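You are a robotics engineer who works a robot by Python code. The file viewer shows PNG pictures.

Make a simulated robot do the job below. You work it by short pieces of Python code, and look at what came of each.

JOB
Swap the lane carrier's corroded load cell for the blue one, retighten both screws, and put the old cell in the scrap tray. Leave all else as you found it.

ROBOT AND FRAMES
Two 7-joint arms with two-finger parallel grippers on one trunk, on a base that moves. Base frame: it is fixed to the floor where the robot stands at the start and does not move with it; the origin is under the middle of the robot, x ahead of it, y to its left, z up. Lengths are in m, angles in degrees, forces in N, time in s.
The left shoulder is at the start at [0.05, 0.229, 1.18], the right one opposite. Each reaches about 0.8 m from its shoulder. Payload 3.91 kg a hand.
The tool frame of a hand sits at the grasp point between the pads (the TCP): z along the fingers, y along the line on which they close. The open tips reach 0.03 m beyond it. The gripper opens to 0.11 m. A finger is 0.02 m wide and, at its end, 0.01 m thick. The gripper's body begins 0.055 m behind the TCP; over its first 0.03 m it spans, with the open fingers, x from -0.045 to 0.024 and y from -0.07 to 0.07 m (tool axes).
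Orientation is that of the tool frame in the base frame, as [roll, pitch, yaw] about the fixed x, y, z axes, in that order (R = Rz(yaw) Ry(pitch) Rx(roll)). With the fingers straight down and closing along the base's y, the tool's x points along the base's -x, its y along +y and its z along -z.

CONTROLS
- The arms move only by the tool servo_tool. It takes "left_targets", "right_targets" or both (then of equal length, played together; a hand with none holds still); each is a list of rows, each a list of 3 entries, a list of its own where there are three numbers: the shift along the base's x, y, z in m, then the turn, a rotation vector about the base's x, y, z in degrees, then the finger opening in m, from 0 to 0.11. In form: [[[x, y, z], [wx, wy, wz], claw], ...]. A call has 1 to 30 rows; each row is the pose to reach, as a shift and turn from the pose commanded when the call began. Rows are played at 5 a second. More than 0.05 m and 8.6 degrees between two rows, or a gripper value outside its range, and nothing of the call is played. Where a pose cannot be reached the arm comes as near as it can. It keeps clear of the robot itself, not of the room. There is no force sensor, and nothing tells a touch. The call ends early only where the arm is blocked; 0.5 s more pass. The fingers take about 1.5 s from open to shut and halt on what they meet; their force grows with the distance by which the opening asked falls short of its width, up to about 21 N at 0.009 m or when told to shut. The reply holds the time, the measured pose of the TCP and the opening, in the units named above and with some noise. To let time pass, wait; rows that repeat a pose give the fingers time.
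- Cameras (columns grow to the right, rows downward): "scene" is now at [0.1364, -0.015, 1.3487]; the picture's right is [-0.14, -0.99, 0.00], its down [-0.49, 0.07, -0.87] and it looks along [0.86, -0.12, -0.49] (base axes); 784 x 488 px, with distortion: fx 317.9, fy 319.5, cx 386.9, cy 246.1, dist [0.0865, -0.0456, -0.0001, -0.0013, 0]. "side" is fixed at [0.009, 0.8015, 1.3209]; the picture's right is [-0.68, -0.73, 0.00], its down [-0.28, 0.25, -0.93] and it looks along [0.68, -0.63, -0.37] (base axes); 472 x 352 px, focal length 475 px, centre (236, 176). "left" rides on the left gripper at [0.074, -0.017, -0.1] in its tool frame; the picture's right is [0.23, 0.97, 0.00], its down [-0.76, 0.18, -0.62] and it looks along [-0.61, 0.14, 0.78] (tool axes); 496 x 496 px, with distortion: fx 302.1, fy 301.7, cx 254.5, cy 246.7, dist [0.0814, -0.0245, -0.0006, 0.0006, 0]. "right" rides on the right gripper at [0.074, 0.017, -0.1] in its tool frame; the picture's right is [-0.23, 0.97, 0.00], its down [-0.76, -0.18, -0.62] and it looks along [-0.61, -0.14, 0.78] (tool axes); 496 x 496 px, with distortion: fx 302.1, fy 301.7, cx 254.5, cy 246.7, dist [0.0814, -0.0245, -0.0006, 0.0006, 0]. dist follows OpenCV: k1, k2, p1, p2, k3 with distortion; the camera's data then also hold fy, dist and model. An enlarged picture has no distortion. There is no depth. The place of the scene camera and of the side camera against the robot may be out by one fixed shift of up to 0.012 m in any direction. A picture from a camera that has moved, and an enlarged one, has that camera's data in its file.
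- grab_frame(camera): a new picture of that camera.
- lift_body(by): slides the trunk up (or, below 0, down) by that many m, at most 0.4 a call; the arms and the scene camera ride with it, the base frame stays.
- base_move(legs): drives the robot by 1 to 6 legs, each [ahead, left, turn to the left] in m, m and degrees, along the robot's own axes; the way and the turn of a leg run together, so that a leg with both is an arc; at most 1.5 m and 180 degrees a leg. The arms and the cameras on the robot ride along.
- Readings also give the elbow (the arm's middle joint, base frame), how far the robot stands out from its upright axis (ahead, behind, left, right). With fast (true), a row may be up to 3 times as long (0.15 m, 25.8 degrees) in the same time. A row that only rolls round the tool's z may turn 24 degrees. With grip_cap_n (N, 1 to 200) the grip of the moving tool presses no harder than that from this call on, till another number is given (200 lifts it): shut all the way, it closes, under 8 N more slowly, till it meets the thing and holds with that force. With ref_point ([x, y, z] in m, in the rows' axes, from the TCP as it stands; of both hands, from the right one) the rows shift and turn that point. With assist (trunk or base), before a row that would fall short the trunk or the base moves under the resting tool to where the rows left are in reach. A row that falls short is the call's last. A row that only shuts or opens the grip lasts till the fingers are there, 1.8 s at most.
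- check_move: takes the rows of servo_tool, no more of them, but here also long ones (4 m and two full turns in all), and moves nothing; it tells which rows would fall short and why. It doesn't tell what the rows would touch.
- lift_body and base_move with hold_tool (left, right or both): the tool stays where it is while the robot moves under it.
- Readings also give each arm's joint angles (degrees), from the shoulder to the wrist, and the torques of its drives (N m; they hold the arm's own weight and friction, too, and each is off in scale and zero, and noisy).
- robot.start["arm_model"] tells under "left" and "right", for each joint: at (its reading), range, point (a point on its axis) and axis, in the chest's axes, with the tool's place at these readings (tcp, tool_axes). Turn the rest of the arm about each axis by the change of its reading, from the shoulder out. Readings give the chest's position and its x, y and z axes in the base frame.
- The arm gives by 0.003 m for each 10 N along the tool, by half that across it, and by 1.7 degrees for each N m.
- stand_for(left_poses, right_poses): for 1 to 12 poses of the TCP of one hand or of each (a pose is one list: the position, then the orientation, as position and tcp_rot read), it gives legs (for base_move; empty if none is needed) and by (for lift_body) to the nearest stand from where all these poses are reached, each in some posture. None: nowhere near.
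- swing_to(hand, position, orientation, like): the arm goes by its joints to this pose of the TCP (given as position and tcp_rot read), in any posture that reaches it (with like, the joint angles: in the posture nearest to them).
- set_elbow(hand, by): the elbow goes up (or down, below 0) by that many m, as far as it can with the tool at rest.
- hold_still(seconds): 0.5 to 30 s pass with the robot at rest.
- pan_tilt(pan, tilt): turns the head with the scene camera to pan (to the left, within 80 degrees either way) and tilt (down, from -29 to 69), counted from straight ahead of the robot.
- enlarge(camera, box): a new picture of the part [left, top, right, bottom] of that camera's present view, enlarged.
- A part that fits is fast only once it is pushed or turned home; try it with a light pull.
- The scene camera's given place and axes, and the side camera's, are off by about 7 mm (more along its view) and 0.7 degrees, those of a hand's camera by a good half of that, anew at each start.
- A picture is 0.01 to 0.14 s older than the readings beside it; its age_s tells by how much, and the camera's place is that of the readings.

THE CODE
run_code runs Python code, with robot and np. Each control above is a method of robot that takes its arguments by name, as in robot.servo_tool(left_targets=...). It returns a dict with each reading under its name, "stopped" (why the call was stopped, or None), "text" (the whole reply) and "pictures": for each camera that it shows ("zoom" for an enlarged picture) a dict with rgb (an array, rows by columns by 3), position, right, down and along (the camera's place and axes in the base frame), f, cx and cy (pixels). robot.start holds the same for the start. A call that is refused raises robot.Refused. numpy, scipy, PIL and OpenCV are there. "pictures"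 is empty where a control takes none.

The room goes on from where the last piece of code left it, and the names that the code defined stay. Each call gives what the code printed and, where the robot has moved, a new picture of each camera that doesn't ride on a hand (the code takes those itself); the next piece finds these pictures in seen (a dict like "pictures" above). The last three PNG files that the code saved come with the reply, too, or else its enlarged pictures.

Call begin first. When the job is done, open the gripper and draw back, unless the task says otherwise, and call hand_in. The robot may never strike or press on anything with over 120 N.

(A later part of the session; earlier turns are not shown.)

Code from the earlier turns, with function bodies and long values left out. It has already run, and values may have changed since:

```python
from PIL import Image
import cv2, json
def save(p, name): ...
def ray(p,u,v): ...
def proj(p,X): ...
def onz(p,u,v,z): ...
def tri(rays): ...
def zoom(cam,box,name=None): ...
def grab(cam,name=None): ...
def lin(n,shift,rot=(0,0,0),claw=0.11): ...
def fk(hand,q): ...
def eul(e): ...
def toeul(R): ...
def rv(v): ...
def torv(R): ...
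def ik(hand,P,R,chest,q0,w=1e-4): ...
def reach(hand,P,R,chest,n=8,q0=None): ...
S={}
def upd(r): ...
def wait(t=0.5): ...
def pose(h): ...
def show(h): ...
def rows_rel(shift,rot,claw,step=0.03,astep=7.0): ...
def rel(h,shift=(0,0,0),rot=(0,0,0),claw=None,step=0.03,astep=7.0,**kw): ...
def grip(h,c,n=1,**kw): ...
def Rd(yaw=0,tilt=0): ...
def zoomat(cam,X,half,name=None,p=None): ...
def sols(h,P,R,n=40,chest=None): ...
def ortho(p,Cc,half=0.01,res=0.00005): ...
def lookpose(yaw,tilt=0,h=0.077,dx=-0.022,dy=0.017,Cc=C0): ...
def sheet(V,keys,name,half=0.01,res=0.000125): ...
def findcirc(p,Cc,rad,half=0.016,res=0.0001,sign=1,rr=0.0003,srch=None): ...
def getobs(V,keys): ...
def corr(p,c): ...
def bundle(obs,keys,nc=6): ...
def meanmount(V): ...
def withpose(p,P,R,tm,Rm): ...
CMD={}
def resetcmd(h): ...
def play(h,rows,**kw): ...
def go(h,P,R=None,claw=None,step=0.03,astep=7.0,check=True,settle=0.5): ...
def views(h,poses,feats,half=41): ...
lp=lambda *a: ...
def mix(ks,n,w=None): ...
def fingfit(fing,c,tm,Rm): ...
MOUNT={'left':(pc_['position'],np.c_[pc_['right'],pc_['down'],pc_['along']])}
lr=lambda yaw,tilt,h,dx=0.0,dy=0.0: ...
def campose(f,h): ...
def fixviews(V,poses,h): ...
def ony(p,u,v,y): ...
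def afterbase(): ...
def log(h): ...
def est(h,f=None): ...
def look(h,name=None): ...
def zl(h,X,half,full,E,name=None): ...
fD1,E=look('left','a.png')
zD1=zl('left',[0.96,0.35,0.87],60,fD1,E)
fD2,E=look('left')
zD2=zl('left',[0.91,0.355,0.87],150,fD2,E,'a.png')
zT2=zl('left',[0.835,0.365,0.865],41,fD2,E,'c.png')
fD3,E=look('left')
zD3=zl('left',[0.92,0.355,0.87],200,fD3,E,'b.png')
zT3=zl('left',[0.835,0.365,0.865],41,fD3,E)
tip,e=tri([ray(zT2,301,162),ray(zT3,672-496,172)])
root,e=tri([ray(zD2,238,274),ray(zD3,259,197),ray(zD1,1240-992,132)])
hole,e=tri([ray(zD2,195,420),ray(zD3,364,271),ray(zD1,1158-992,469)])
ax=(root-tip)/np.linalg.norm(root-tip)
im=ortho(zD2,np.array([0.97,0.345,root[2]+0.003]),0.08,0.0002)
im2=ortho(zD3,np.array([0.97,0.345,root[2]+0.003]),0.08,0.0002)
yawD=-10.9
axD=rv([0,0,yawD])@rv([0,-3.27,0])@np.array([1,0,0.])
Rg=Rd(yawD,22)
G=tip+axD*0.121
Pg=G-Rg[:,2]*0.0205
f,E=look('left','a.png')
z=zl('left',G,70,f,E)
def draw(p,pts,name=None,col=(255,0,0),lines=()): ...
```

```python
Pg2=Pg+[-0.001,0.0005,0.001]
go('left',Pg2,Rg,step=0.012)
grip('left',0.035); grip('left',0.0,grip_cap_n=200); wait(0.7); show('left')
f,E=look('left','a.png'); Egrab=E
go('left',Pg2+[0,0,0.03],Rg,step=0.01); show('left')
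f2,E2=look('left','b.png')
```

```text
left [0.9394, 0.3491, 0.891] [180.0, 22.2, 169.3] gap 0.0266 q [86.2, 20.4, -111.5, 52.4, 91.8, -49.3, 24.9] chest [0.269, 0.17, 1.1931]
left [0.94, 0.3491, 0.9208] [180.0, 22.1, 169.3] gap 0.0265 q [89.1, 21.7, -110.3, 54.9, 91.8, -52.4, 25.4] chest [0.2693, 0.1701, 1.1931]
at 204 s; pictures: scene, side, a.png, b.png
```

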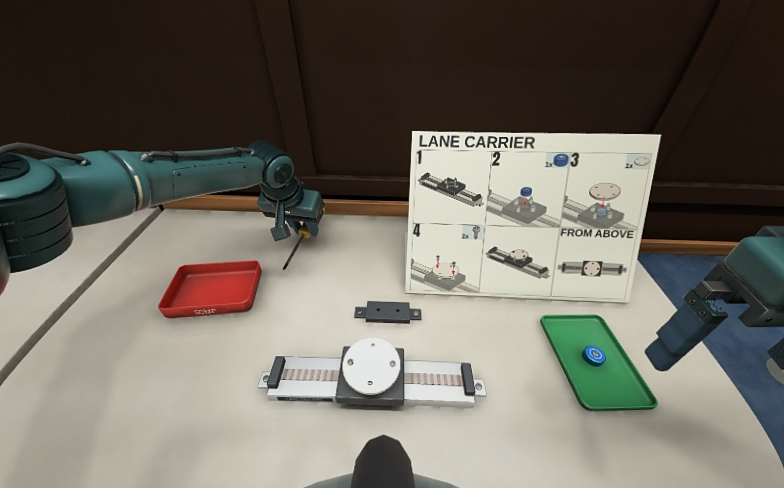

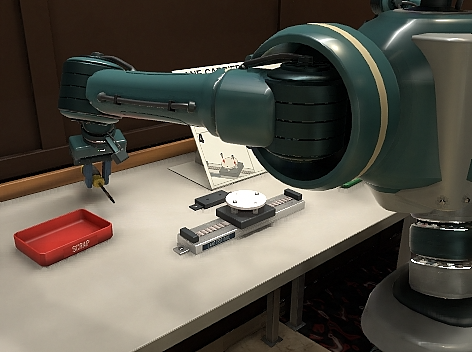

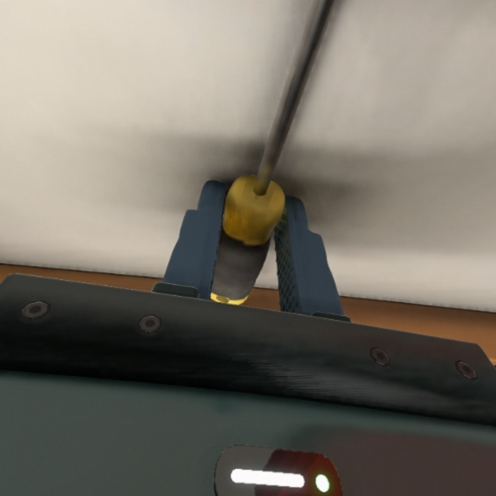

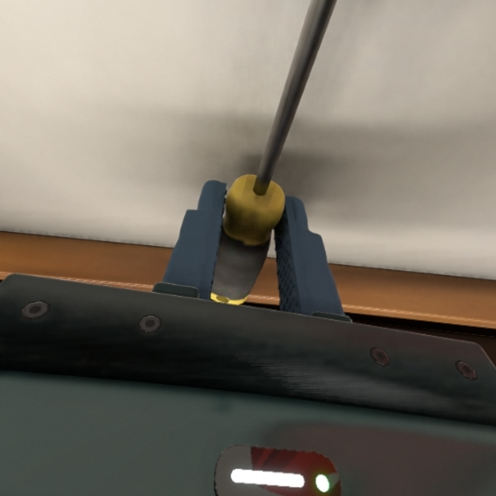

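```python
# driver in the left tool frame (first guess)
dL_tip=Egrab[1].T@(tip-Egrab[0]); dL_ax=Egrab[1].T@axD; print(dL_tip,dL_ax)
go('left',[0.92,0.36,1.0],Rg,step=0.02)
go('left',[0.74,0.42,1.03],Rd(-45,22),step=0.02,astep=4)
r=upd(robot.base_move(legs=[[-0.09,0,0]])); afterbase(); show('left'); show('right')
for yaw in (-95,-110,-125):
    RL=Rd(yaw,22); PL=np.array([0.62,0.30,1.04])
    a=RL@dL_ax; T=PL+RL@dL_tip
    zt=-a; xt=np.array([0,0,1.])-zt*zt[2]; xt/=np.linalg.norm(xt); RR=np.c_[xt,np.cross(zt,xt),zt]
    PR=T+a*0.178
    print(yaw,ik('left',PL,RL,np.array(S['chest position']),np.array(S['left_joint angles'])))
    for m,q,e in sols('right',PR,RR,n=12)[:4]: print('   ',round(m),np.round(q),e)
```

```text
[ 0.114  -0.0004 -0.0176] [-0.9463 -0.0022  0.3232]
left [0.6506, 0.4185, 1.0304] [180.0, 21.7, 135.2] gap 0.0 q [108.0, 63.7, -110.0, 111.0, 95.7, -61.8, 0.9] chest [0.1792, 0.1693, 1.1964]
right [0.4582, -0.1407, 1.1007] [-179.9, 0.1, 180.0] gap 0.11 q [91.2, 84.4, -68.0, 137.3, -72.7, 105.4, -124.8] chest [0.1792, 0.1693, 1.1964]
-95 (array([ 101.3996,   47.4446, -100.8427,  106.1556,  110.8689,  -68.3739,  -40.5145]), np.float64(5.9584718490738785e-08))
    42 [ 31.  22. -44. 102. 101. -42. 122.] [ 0.3943 -0.1619  0.954 ]
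    31 [  86.   31. -116.  102. -127.  -25.   24.] [ 0.5022 -0.2054  1.1693]
    28 [ 20.   5. -24. 102. -96.  63. -57.] [ 0.3516 -0.0785  0.9115]
    10 [  15.  -13.   -9.  102. -110.   81.  -61.] [0.3249 0.0111 0.9095]
-110 (array([ 99.1251,  45.0569, -98.364 , 101.5321, 114.3261, -74.3733, -57.1942]), np.float64(7.647399058364161e-08))
    30 [  55.   36.  -82.  114.  -10.   -7. -111.] [ 0.4445 -0.2269  1.0475]
    30 [ 58.  36. -85. 114. -26.  -8. -93.] [ 0.4506 -0.2279  1.0579]
    30 [ 59.  37. -87. 114. -33.  -8. -86.] [ 0.4533 -0.2283  1.0627]
    26 [  50.   35.  -76.  114.   22.   -7. -146.] [ 0.4333 -0.2235  1.0291]
-125 (array([ 97.4646,  42.056 , -96.5286,  97.0571, 116.2735, -80.757 , -72.5284]), np.float64(9.19571525939413e-08))
    22 [  66.   31. -101.  122.  -34.  -40.  -82.] [ 0.4795 -0.2048  1.0833]
    12 [ 56.  32. -90. 122. 152.  35.  86.] [ 0.4561 -0.2084  1.045 ]
    4 [  -9.  -19.  -21.  122. -141.   56.  -52.] [0.2031 0.0503 0.9071]
    3 [ -9. -20. -21. 122.  39. -56. 127.] [0.202  0.0535 0.9084]
at 212 s; pictures: scene, side
```

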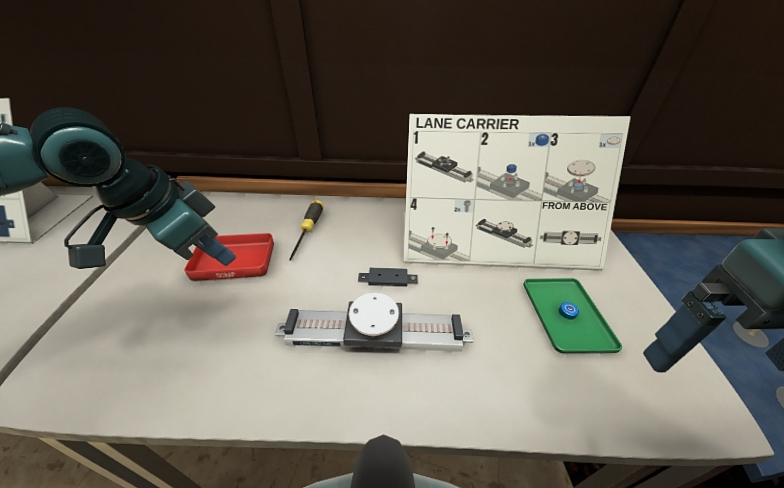

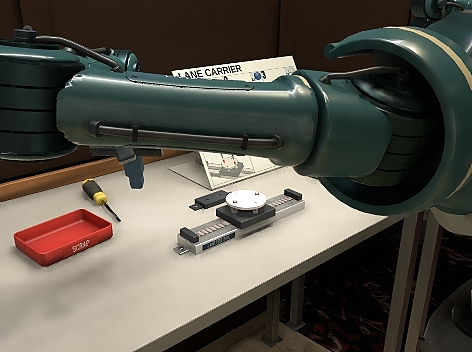

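```python
grip('left',0.07)
r=upd(robot.base_move(legs=[[0.10,0,0]])); afterbase(); show('left')
go('left',[0.84,0.36,1.0],Rd(-11,8)); fD2,E=look('left'); zD2=zl('left',[0.87,0.355,0.87],170,fD2,E,'a.png')
go('left',[0.87,0.38,0.97],rv([0,-10,0])@Rd(-75,10)); fD3,E=look('left'); zD3=zl('left',[0.88,0.355,0.87],220,fD3,E,'b.png')
```

```text
left [0.7543, 0.4187, 1.0291] [180.0, 21.8, 135.2] gap 0.0697 q [108.0, 63.6, -110.0, 110.8, 95.8, -61.8, 0.8] chest [0.2813, 0.1696, 1.196]
at 222 s; pictures: scene, side, a.png, b.png
```

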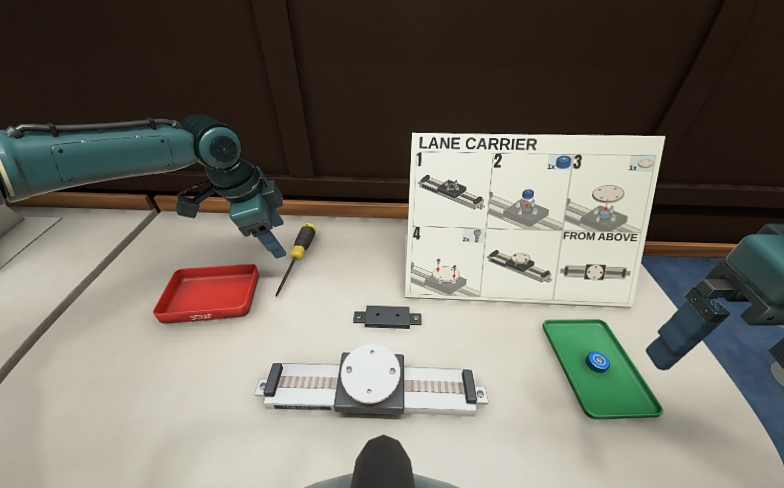

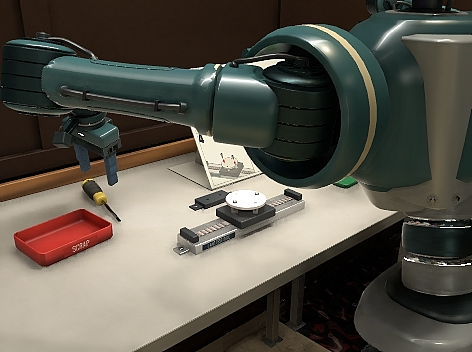

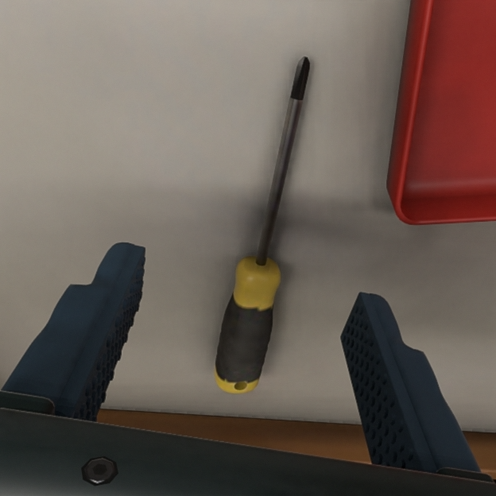

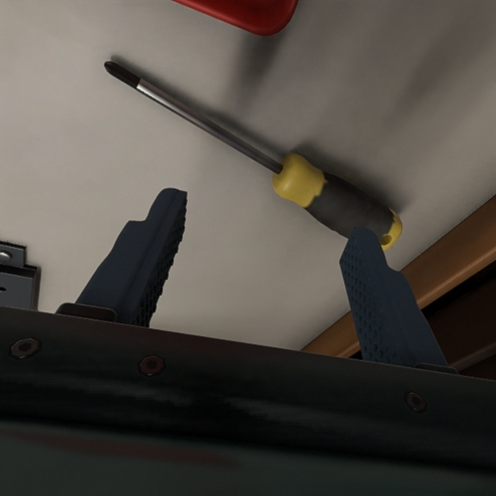

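```python
tip,e=tri([ray(zD2,306,57),ray(zD3,105,64)]); print('tip',tip,e)
root,e=tri([ray(zD2,261,260),ray(zD3,281,170)]); print('root',root,e)
hole,e=tri([ray(zD2,241,385),ray(zD3,386,239)]); print('hole',hole,e)
ax=(root-tip)/np.linalg.norm(root-tip); print(ax,np.linalg.norm(root-tip),np.degrees(np.arctan2(ax[1],ax[0])),np.degrees(np.arcsin(ax[2])))
print('hole along',(hole-tip)@ax, hole-tip-ax*((hole-tip)@ax))
G=tip+ax*0.155
for tilt in (0,5,10):
    R_=Rd(-7,tilt); print(tilt,ik('left',G-R_[:,2]*0.015,R_,np.array(S['chest position']),np.array(S['left_joint angles'])))
    for dz in (-0.05,-0.1):
        print('  ',dz,ik('left',G-R_[:,2]*0.015,R_,np.array(S['chest position'])+[0,0,dz],np.array(S['left_joint angles'])))
```

```text
tip [0.7979 0.3778 0.8654] [np.float64(0.00015934923320626046), np.float64(0.00015934923320629993)]
root [0.8992 0.3628 0.8697] [np.float64(0.0010295802426187328), np.float64(0.0010295802426186333)]
hole [0.987  0.3535 0.8899] [np.float64(0.000147856510530755), np.float64(0.00014785651053121347)]
[ 0.9883 -0.1466  0.0424] 0.10249735599240892 -8.440200767849003 2.427615925239054
hole along 0.19153627047315794 [-0.0001  0.0038  0.0164]
0 (array([  80.1595,   -0.3658, -103.4809,    7.4918,  101.9219,  -76.7536,    0.8316]), np.float64(0.017562063265162856))
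   -0.05 (array([  84.9406,   -0.464 , -106.553 ,    7.4927,  105.6691,  -81.7114,    0.7134]), np.float64(0.011366686070148721))
   -0.1 (array([  89.3037,   -0.4174, -102.2437,    7.4896,  101.9947,  -86.86  ,    0.7436]), np.float64(0.008567624261008426))
5 (array([  79.8032,   -0.2612, -102.4931,    7.4917,  100.9389,  -73.0071,    0.758 ]), np.float64(0.0028077292661591773))
   -0.05 (array([  86.5958,    5.9879, -106.4737,   20.9738,  103.94  ,  -75.9231,    7.4366]), np.float64(3.1092599587627493e-07))
   -0.1 (array([  92.0194,    8.1714, -106.6876,   25.6708,  104.8656,  -79.8664,    9.5987]), np.float64(2.0806547993822528e-07))
10 (array([  83.5049,   11.0222, -108.9316,   31.7339,  101.5913,  -64.3243,   13.6736]), np.float64(1.1493594043698579e-07))
   -0.05 (array([  89.3414,   13.8783, -109.2478,   38.0136,  102.2426,  -68.0717,   16.4536]), np.float64(7.877835300154691e-08))
   -0.1 (array([  94.4813,   15.0982, -108.8539,   40.5805,  103.3946,  -72.4046,   17.2705]), np.float64(7.098899335614444e-08))
at 222 s; pictures: none, as the robot has not moved
```

```python
yawD=-7.5; axD=rv([0,0,yawD])@rv([0,-3.1,0])@np.array([1,0,0.]); tip=np.array([0.7979,0.3772,0.8648])
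Rg=Rd(yawD,10); G=tip+axD*0.159
Pg=G-Rg[:,2]*0.016; print(G,Pg,'lowest',Pg[2]+0.03*Rg[2,2]-0.01*abs(Rg[2,0]))
go('left',[0.89,0.37,0.97],Rg,claw=0.06)
go('left',Pg-Rg[:,2]*0.036,Rg)
f,E=look('left','a.png'); print(E[0],CMD['left'][0]); show('left')
z=zl('left',G-axD*0.025,100,f,E)
draw(z,[tip+axD*s_ for s_ in (0.08,0.102,0.121,0.159,0.19)],'b.png');
```

```text
[0.9553 0.3565 0.8734] [0.9526 0.3568 0.8892] lowest 0.8578747409457391
[0.9467 0.3572 0.9251] [0.9464 0.3577 0.9246]
left [0.9473, 0.3566, 0.925] [179.8, 10.2, 172.3] gap 0.0601 q [87.6, 14.5, -107.3, 38.4, 99.8, -67.4, 16.1] chest [0.2822, 0.1699, 1.1933]
at 226 s; pictures: scene, side, a.png, b.png
```

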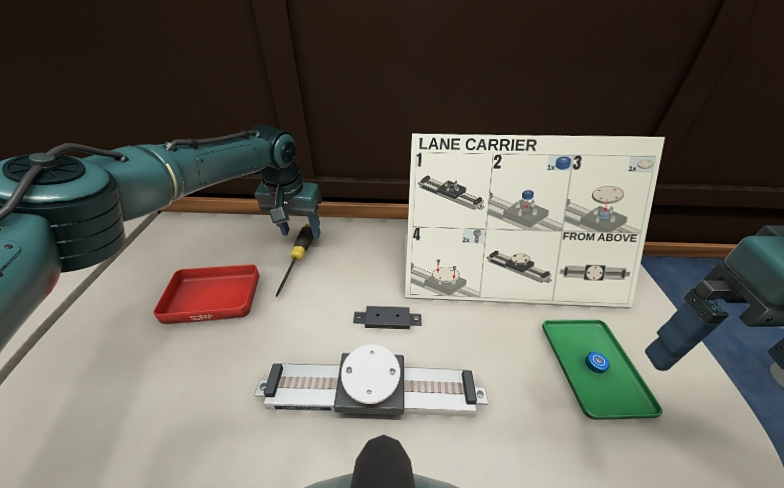

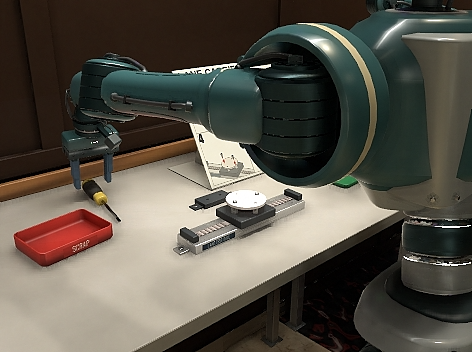

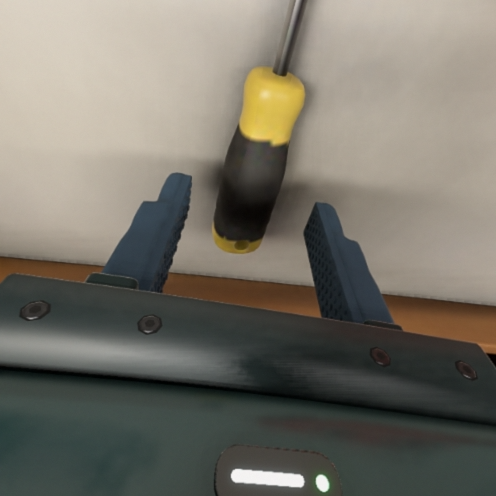

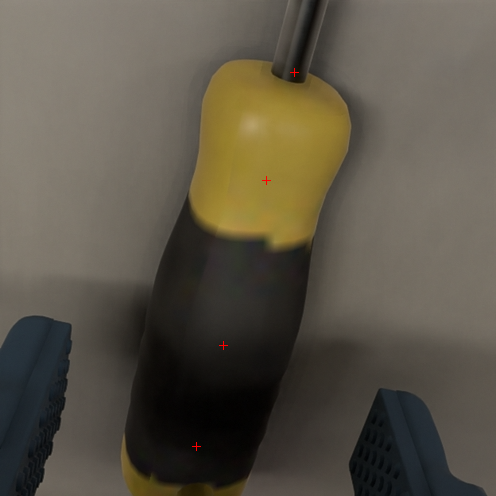

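```python
Pg2=Pg+[-0.0003,0.0,0.0003]
go('left',Pg2,Rg,step=0.009); print(S['left_joint torques'])
grip('left',0.04); grip('left',0.0); wait(0.7); show('left')
f,Egrab=look('left'); zs=[zoom('left',[170,60,350,240])['rgb']]
go('left',Pg2+[0,0,0.008],Rg,step=0.004); show('left')
zs.append(zoom('left',[170,60,350,240])['rgb'])
wait(5); show('left')
zs.append(zoom('left',[170,60,350,240])['rgb'])
Image.fromarray(np.hstack(zs)).save('a.png'); zoom('side',[65,150,145,230],'b.png')
```

```text
[15.87, -0.24, 3.41, -0.97, 0.04, 0.05, -0.04]
left [0.9517, 0.3567, 0.8912] [179.9, 10.3, 172.3] gap 0.0328 q [82.9, 10.6, -105.9, 29.8, 99.5, -65.5, 11.8] chest [0.282, 0.1698, 1.1933]
left [0.9518, 0.3586, 0.8974] [179.9, 10.3, 172.3] gap 0.0328 q [83.8, 11.5, -105.7, 31.5, 99.2, -66.0, 12.5] chest [0.2823, 0.1699, 1.1933]
left [0.9518, 0.3586, 0.8973] [179.9, 10.3, 172.3] gap 0.0328 q [83.8, 11.5, -105.8, 31.5, 99.2, -66.0, 12.5] chest [0.2823, 0.1699, 1.1933]
at 236 s; pictures: scene, side, a.png, b.png
```

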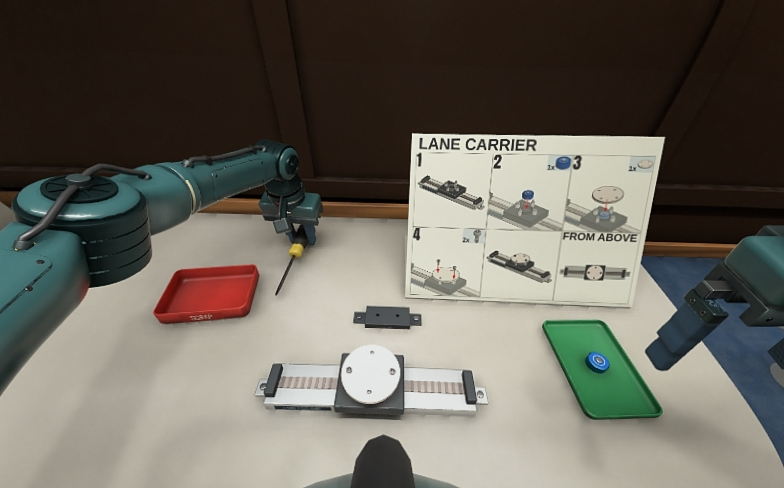

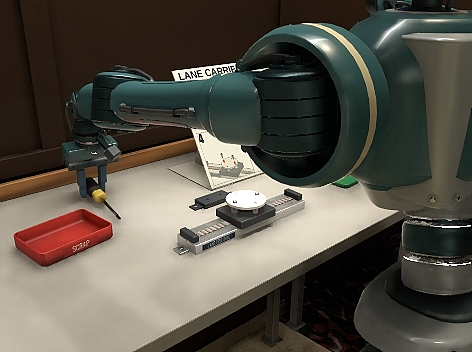

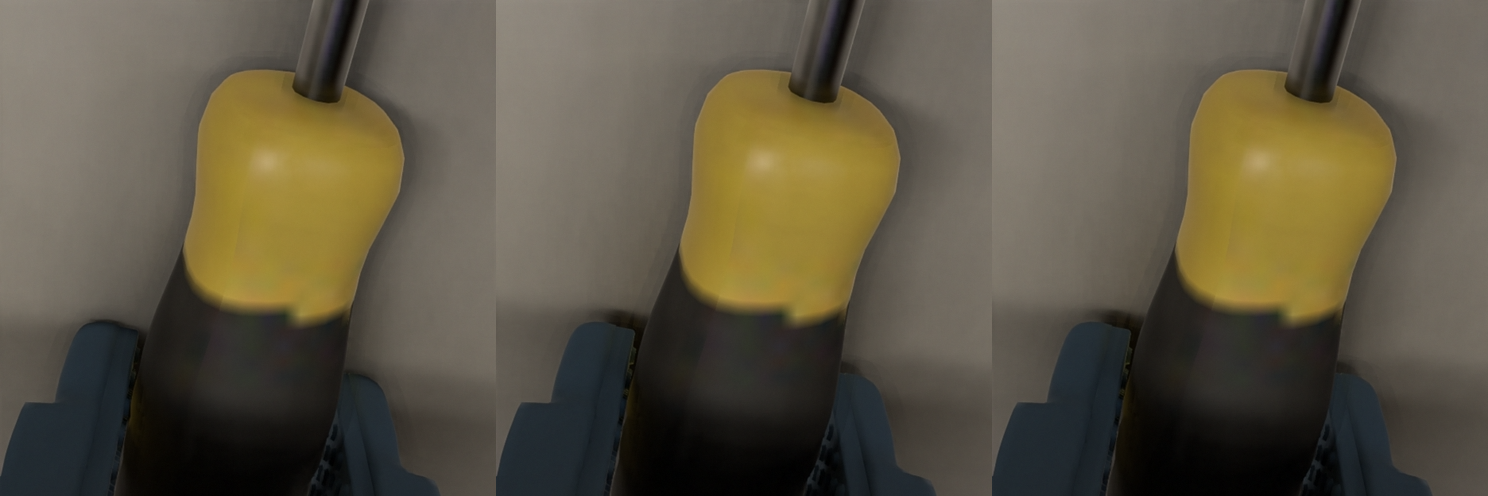

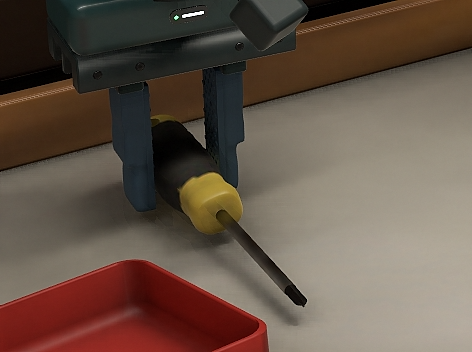

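```python
dL_tip=Egrab[1].T@(tip-Egrab[0]); dL_ax=Egrab[1].T@axD; print(dL_tip,dL_ax)
def held(h,lo):
    if S[h+'_finger_gap']<lo: raise RuntimeError('lost it %s'%S[h+'_finger_gap'])
for P_ in ([0.935,0.359,0.915],[0.89,0.36,0.93],[0.83,0.37,0.97],[0.78,0.38,1.0]):
    go('left',P_,Rg,step=0.008); held('left',0.03); print(S['left_finger_gap'])
zoom('left',[170,60,350,240],'a.png')
```

```text
[ 0.1577 -0.0004 -0.0016] [-0.9925  0.0023  0.1226]
0.0328
0.0328
0.0328
0.0328
at 245 s; pictures: scene, side, a.png
```

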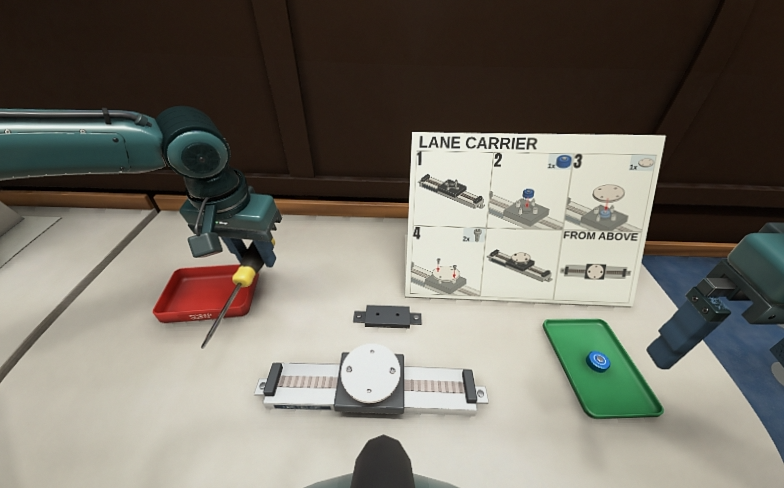

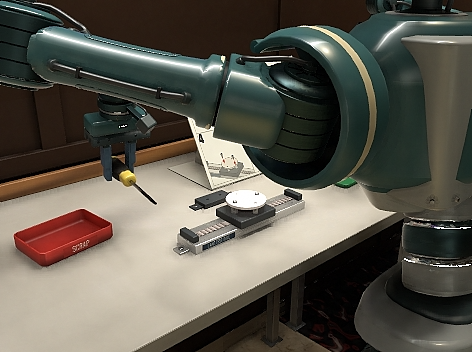

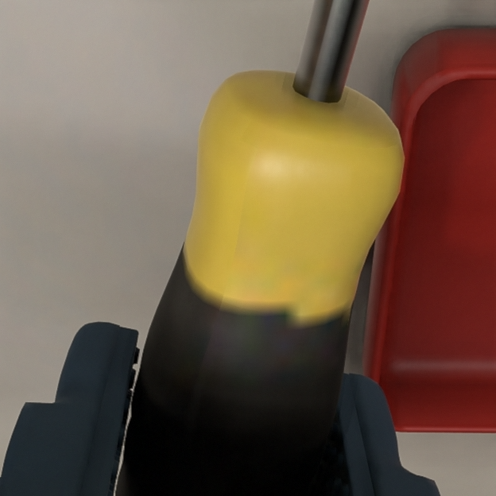

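```python
go('left',[0.72,0.38,1.03],Rd(-50,15),step=0.01,astep=3); held('left',0.03)
r=upd(robot.base_move(legs=[[-0.10,0,0]])); afterbase(); held('left',0.03)
RLh=Rd(-90,38); PLh=np.array([0.57,0.24,1.06])
def handpose(EL,s,tipL=None,axL=None):
    a=EL[1]@(dL_ax if axL is None else axL); T=EL[0]+EL[1]@(dL_tip if tipL is None else tipL)
    zt=-a; xt=EL[1][:,1]*np.sign(-EL[1][0,1]); xt=xt-zt*(xt@zt); xt/=np.linalg.norm(xt)
    return T+a*s,np.c_[xt,np.cross(zt,xt),zt]
PR,RR=handpose((PLh,RLh),0.152); print(PR,toeul(RR))
ch=np.array(S['chest position'])
print(ik('left',PLh,RLh,ch,np.array(S['left_joint angles'])))
print(ik('right',PR,RR,ch,np.array([93,9,-87,80,-87,94,-108.])))
print(ik('right',PR-RR[:,2]*0.12,RR,ch,np.array([93,9,-87,80,-87,94,-108.])))
go('left',PLh,RLh,step=0.01,astep=3); held('left',0.03)
go('right',PR-RR[:,2]*0.13,RR,claw=0.055); show('left'); show('right')
fr,ER=look('right','a.png'); fl,EL=look('left','b.png')
```

```text
[0.5699 0.2349 1.0424] [ 120.9605   -0.0663 -179.8894]
(array([ 98.7559,  51.2002, -96.6112, 119.0815, 112.098 , -52.9964, -28.6592]), np.float64(5.7798387543982565e-08))
(array([  63.8106,   31.5409,  -69.8537,  113.0923,  -91.0866,   46.6185, -109.8503]), np.float64(6.731112233905149e-08))
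(array([  75.0369,   51.3943,  -70.2846,  119.2685,  -66.1432,   48.3594, -122.6101]), np.float64(6.808400905402515e-08))
left [0.5696, 0.2412, 1.06] [179.8, 38.3, 89.9] gap 0.0328 q [100.6, 51.0, -99.2, 119.1, 113.0, -51.3, -29.4] chest [0.1791, 0.1681, 1.1918]
right [0.571, 0.1255, 1.1092] [121.2, -0.1, -180.0] gap 0.0549 q [73.5, 51.9, -67.2, 119.0, -65.8, 50.8, -122.8] chest [0.1791, 0.1681, 1.1918]
at 259 s; pictures: scene, side, a.png, b.png
```

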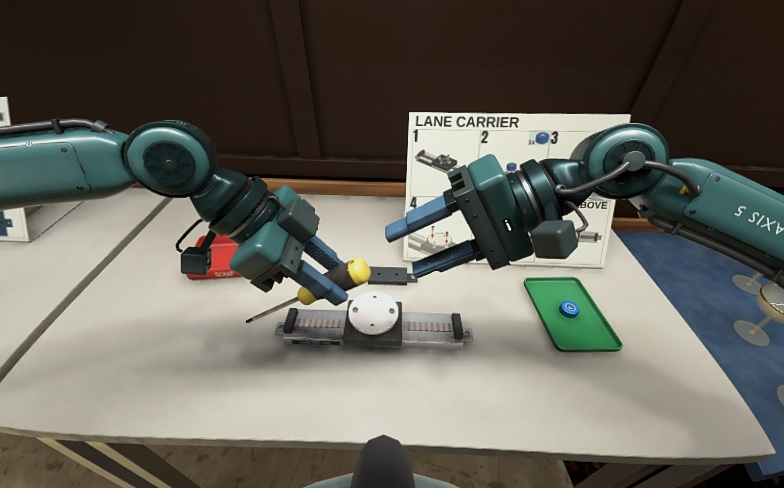

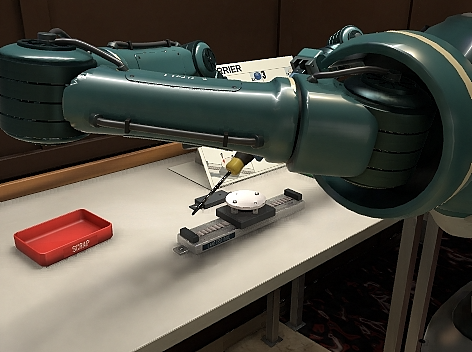

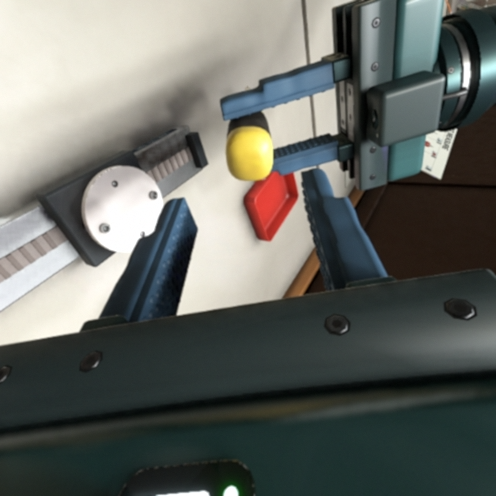

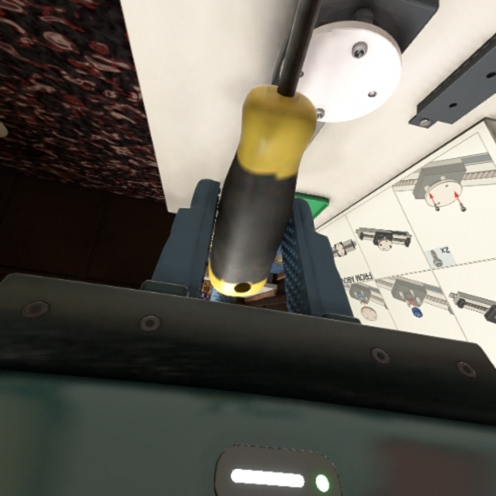

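```python
T=EL[0]+EL[1]@dL_tip; a=EL[1]@dL_ax
print('driver in right tool',ER[1].T@(T+a*0.205-ER[0]),ER[1].T@a)
def ring(c,a,r,n=36):
    u=np.cross(a,[0.3,0.5,0.8]);u/=np.linalg.norm(u);v=np.cross(a,u)
    return [c+r*(np.cos(t)*u+np.sin(t)*v) for t in np.linspace(0,2*np.pi,n+1)]
def drawpl(p,pls,name=None,col=(0,255,0),im=None):
    im=np.array(p['rgb']).astype(np.uint8).copy() if im is None else im
    for pl in pls:
        uv=proj(p,np.array(pl)); cv2.polylines(im,[np.round(uv*16).astype(np.int32)],False,col,1,cv2.LINE_AA,4)
    if name: Image.fromarray(im).save(name)
    return im
def drv(T,a): return [[T,T+a*0.205],ring(T+a*0.07,a,0.003),ring(T+a*0.102,a,0.003),ring(T+a*0.111,a,0.013),ring(T+a*0.165,a,0.0165),ring(T+a*0.192,a,0.015)]
z1=withpose(zoom('left',[130,0,430,300]),*EL,*MOUNT['left']); z2=zl('right',T+a*0.17,50,fr,ER)
z3=withpose(zoom('left',[240,0,360,120]),*EL,*MOUNT['left'])
Image.fromarray(np.hstack([drawpl(z1,drv(T,a)),drawpl(z3,drv(T,a)),drawpl(z2,drv(T,a))])).save('a.png')
zs_=zoom('scene',[235,190,480,340]); drawpl(zs_,drv(T,a),'b.png');
```

```text
driver in right tool [ 0.0007 -0.0008  0.0766] [ 0.0012  0.0006 -1.    ]
at 259 s; pictures: a.png, b.png
```

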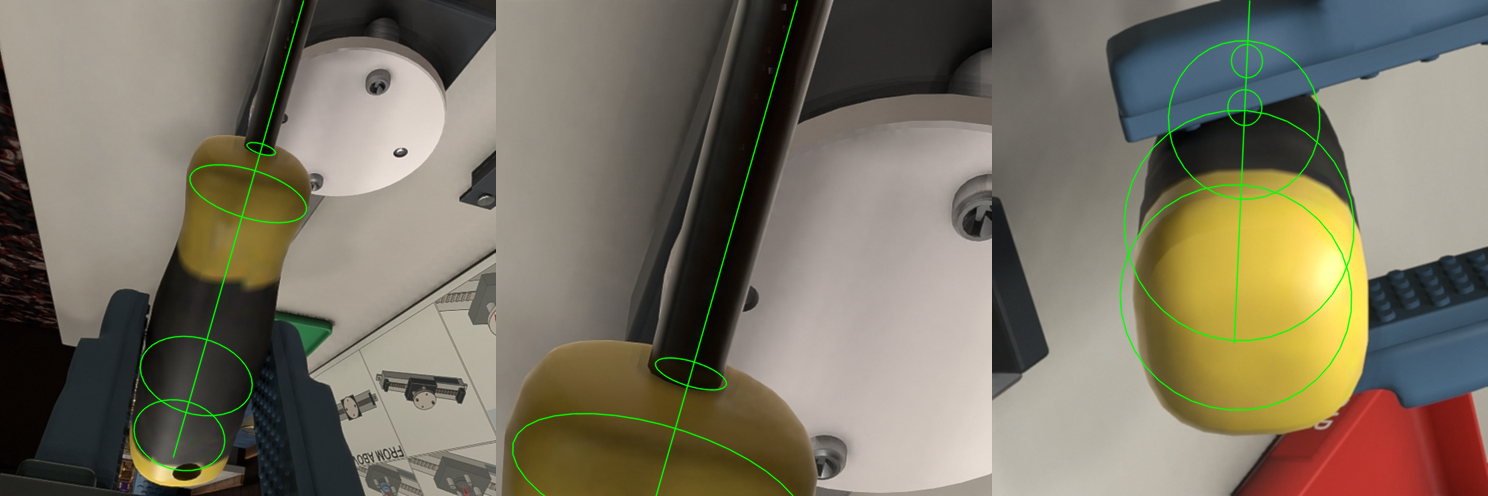

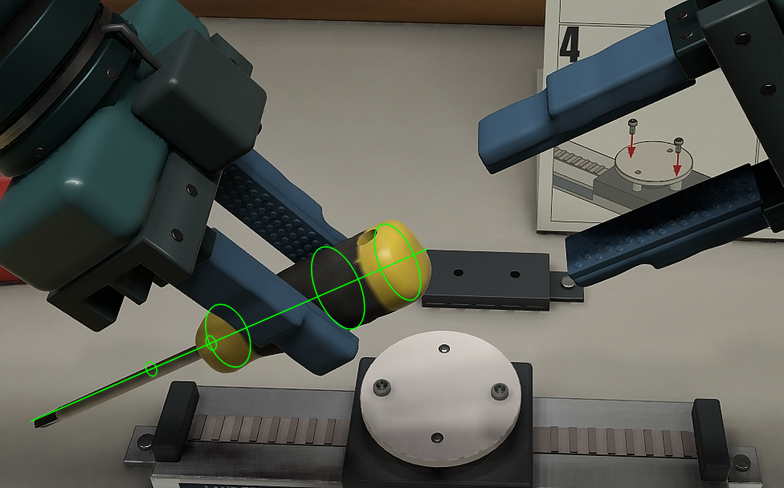

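```python
PR,RR=handpose(EL,0.215); corrR=CMD['right'][0]-ER[0]; print(corrR)
go('right',PR+corrR+RR[:,1]*0.001,RR,claw=0.048,step=0.012)
fr,ER=look('right'); fl,EL=look('left')
T=EL[0]+EL[1]@dL_tip; a=EL[1]@dL_ax
print('driver in right tool',ER[1].T@(T+a*0.205-ER[0]),ER[1].T@a)
z1=withpose(zoom('left',[150,140,350,340]),*EL,*MOUNT['left']); z2=withpose(zoom('right',[150,100,350,300]),*ER,*MOUNT['right'])
Image.fromarray(np.hstack([drawpl(z1,drv(T,a)),drawpl(z2,drv(T,a))])).save('a.png')
zoom('scene',[235,170,480,340],'b.png');
```

```text
[-0.0008 -0.0014 -0.0005]
driver in right tool [-0.0011 -0.0012  0.0102] [ 0.0017 -0.0003 -1.    ]
at 261 s; pictures: scene, side, a.png, b.png
```

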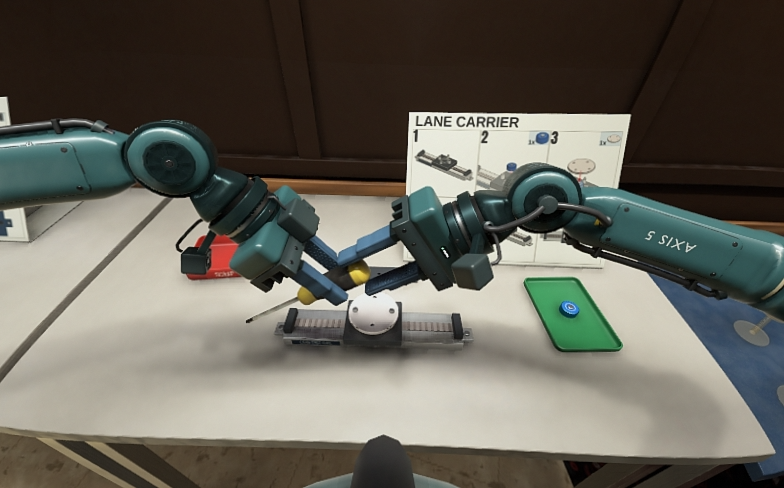

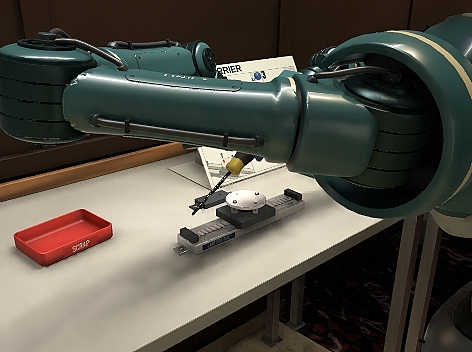

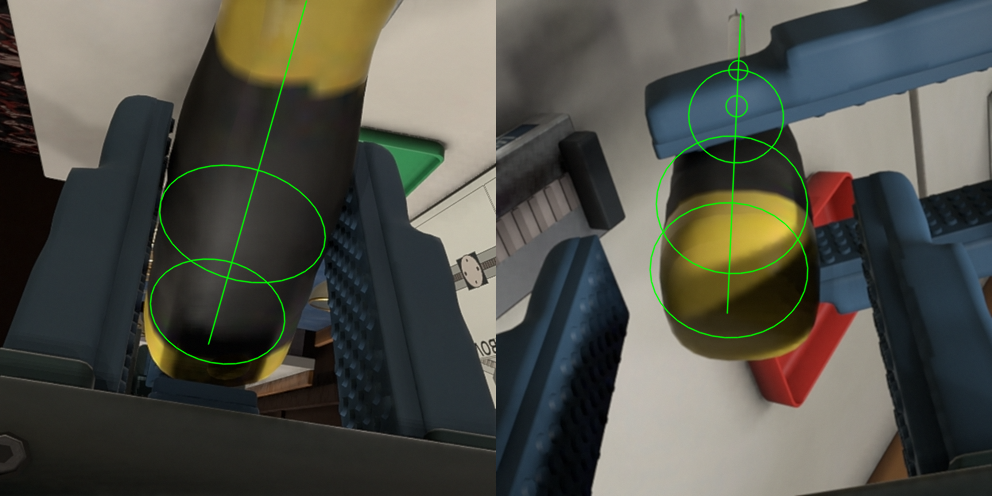

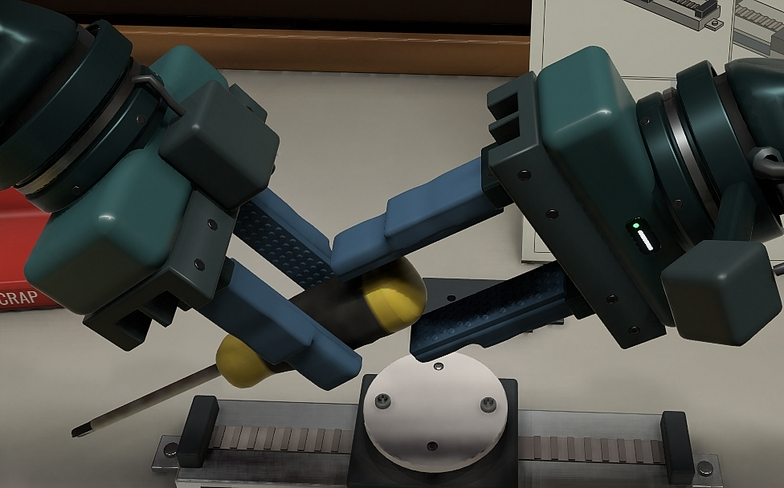

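```python
P_=CMD['right'][0]+RR[:,2]*0.045-RR[:,0]*0.0005
print(robot.check_move(right_targets=rows_rel(P_-CMD['right'][0],np.zeros(3),0.048,0.008))['text'])
go('right',P_,RR,step=0.006)
fr,ER=look('right'); fl,EL=look('left')
T=EL[0]+EL[1]@dL_tip; a=EL[1]@dL_ax
print('driver in right tool',ER[1].T@(T+a*0.205-ER[0]),ER[1].T@a)
z1=withpose(zoom('left',[150,140,350,340]),*EL,*MOUNT['left']); z2=withpose(zoom('right',[150,100,350,300]),*ER,*MOUNT['right'])
Image.fromarray(np.hstack([drawpl(z1,drv(T,a)),drawpl(z2,drv(T,a))])).save('a.png')
zoom('scene',[235,170,480,340],'b.png'); show('left');show('right')
```

```text
every row is in reach
driver in right tool [-0.0004 -0.0003 -0.034 ] [-0.0019 -0.0001 -1.    ]
left [0.5696, 0.2412, 1.06] [179.8, 38.3, 89.9] gap 0.0328 q [100.4, 51.0, -99.3, 119.1, 112.8, -51.1, -29.4] chest [0.1796, 0.1685, 1.1933]
right [0.5698, 0.219, 1.0524] [121.2, 0.3, -179.9] gap 0.0476 q [71.8, 36.2, -77.5, 114.7, -84.3, 40.8, -111.8] chest [0.1796, 0.1685, 1.1933]
at 263 s; pictures: scene, side, a.png, b.png
```

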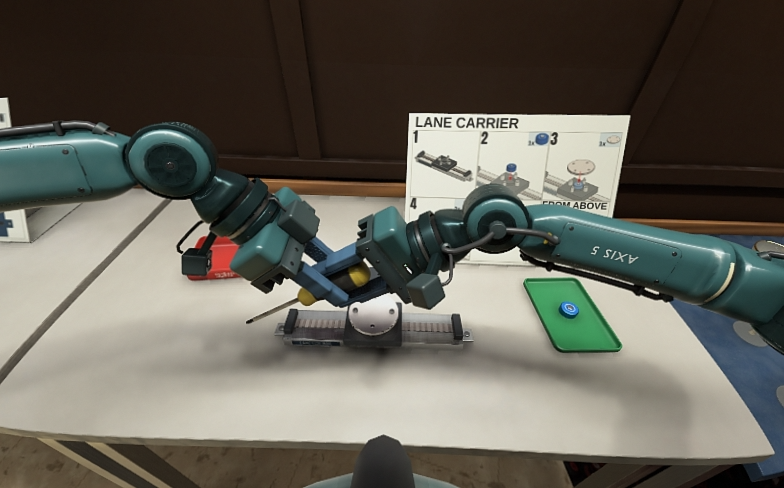

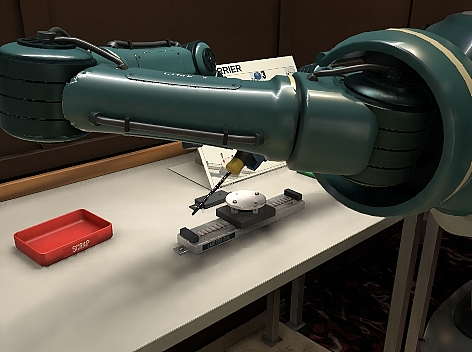

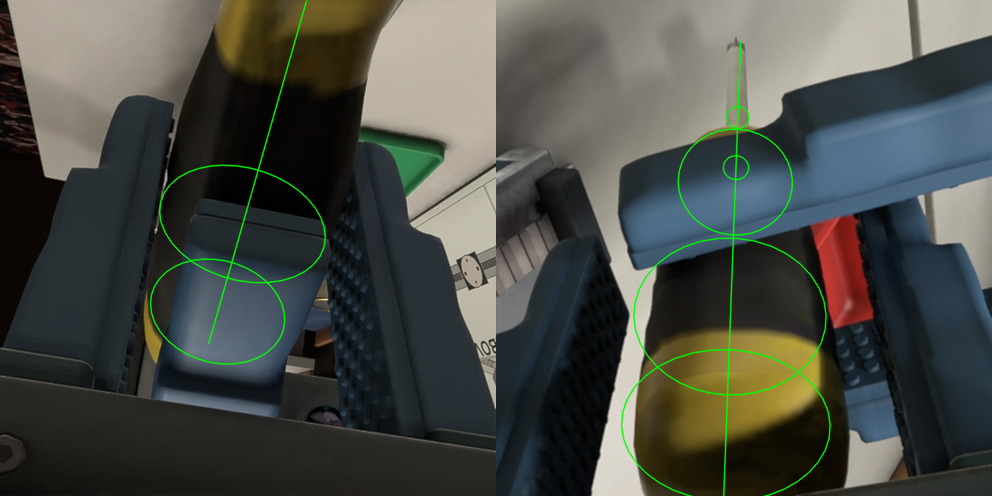

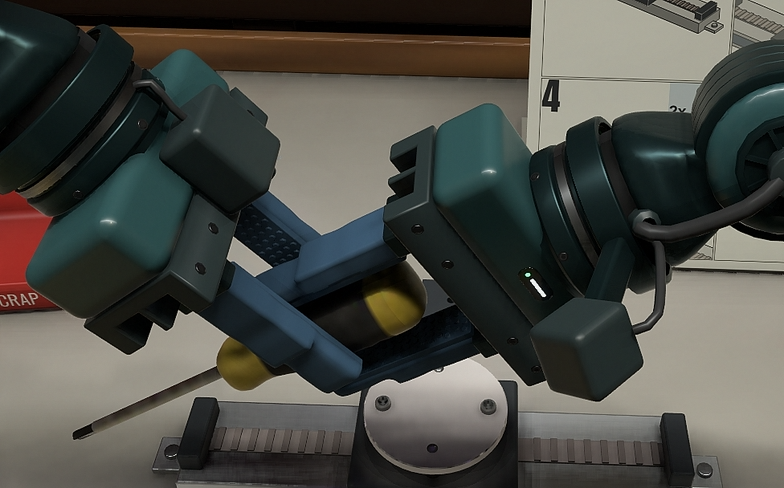

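```python
go('right',CMD['right'][0]+RR[:,2]*0.014+RR[:,1]*0.0008,RR,step=0.004)
zoom('scene',[235,170,480,340],'a.png')
fl,EL=look('left'); fr,ER=look('right'); HO=dict(EL=EL,ER=ER,cmdL=CMD['left'],cmdR=CMD['right'])
grip('right',0.036); grip('right',0.0); wait(0.7); show('right')
zoom('right',[150,80,350,280],'b.png')
```

```text
right [0.5695, 0.2326, 1.0456] [121.3, 0.3, -179.9] gap 0.0293 q [71.6, 34.0, -78.6, 113.7, -86.7, 40.0, -110.0] chest [0.1796, 0.1685, 1.1933]
at 267 s; pictures: scene, side, a.png, b.png
```

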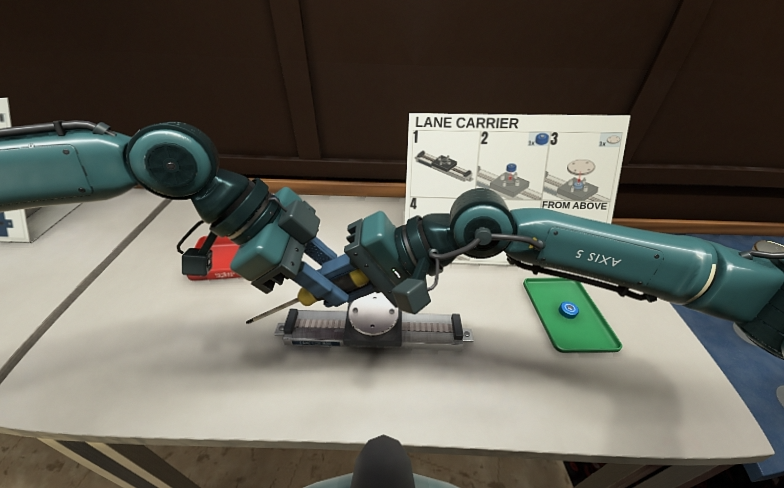

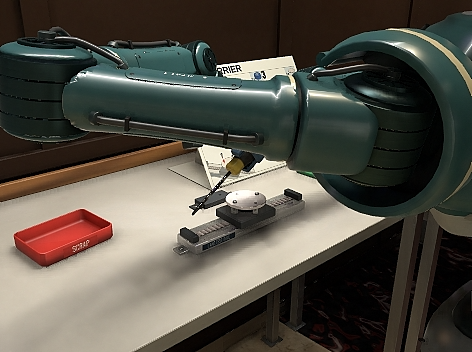

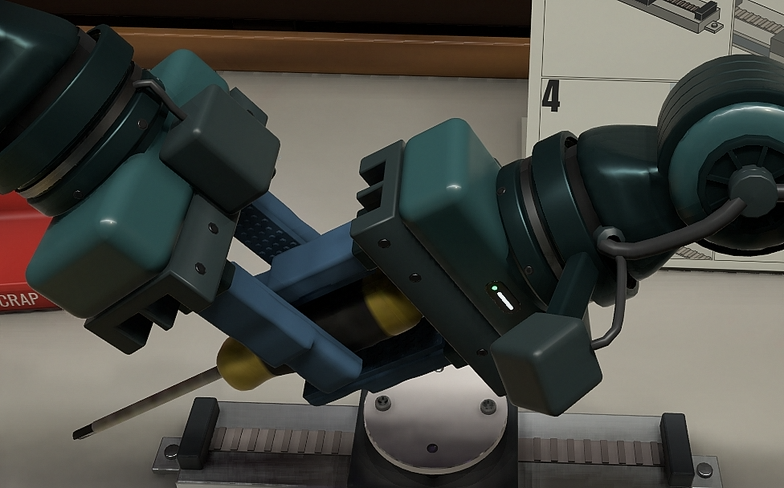

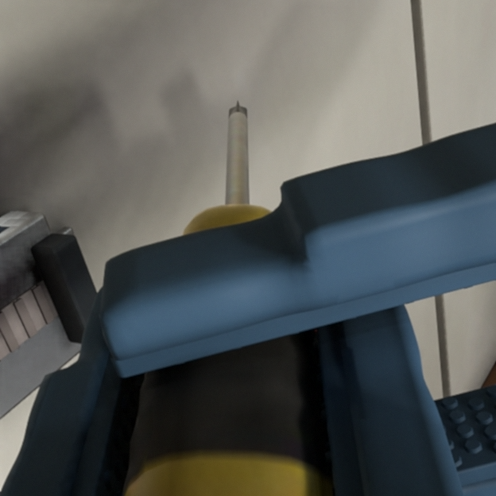

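```python
ims=[zoom('right',[205,85,288,168])['rgb']]
grip('left',0.042); wait(1.5); show('right'); ims.append(zoom('right',[205,85,288,168])['rgb'])
held('right',0.027)
grip('left',0.07); wait(1.0); ims.append(zoom('right',[205,85,288,168])['rgb'])
Image.fromarray(np.hstack(ims)).save('a.png'); zoom('right',[150,80,350,320],'b.png'); show('right')
```

```text
right [0.5695, 0.2325, 1.0453] [121.2, 0.3, -179.9] gap 0.0293 q [71.5, 34.0, -78.6, 113.7, -86.6, 39.9, -110.2] chest [0.1796, 0.1685, 1.1933]
right [0.5696, 0.2325, 1.0453] [121.2, 0.3, -179.9] gap 0.0293 q [71.5, 34.0, -78.6, 113.7, -86.6, 39.9, -110.2] chest [0.1796, 0.1685, 1.1933]
at 271 s; pictures: scene, side, a.png, b.png
```

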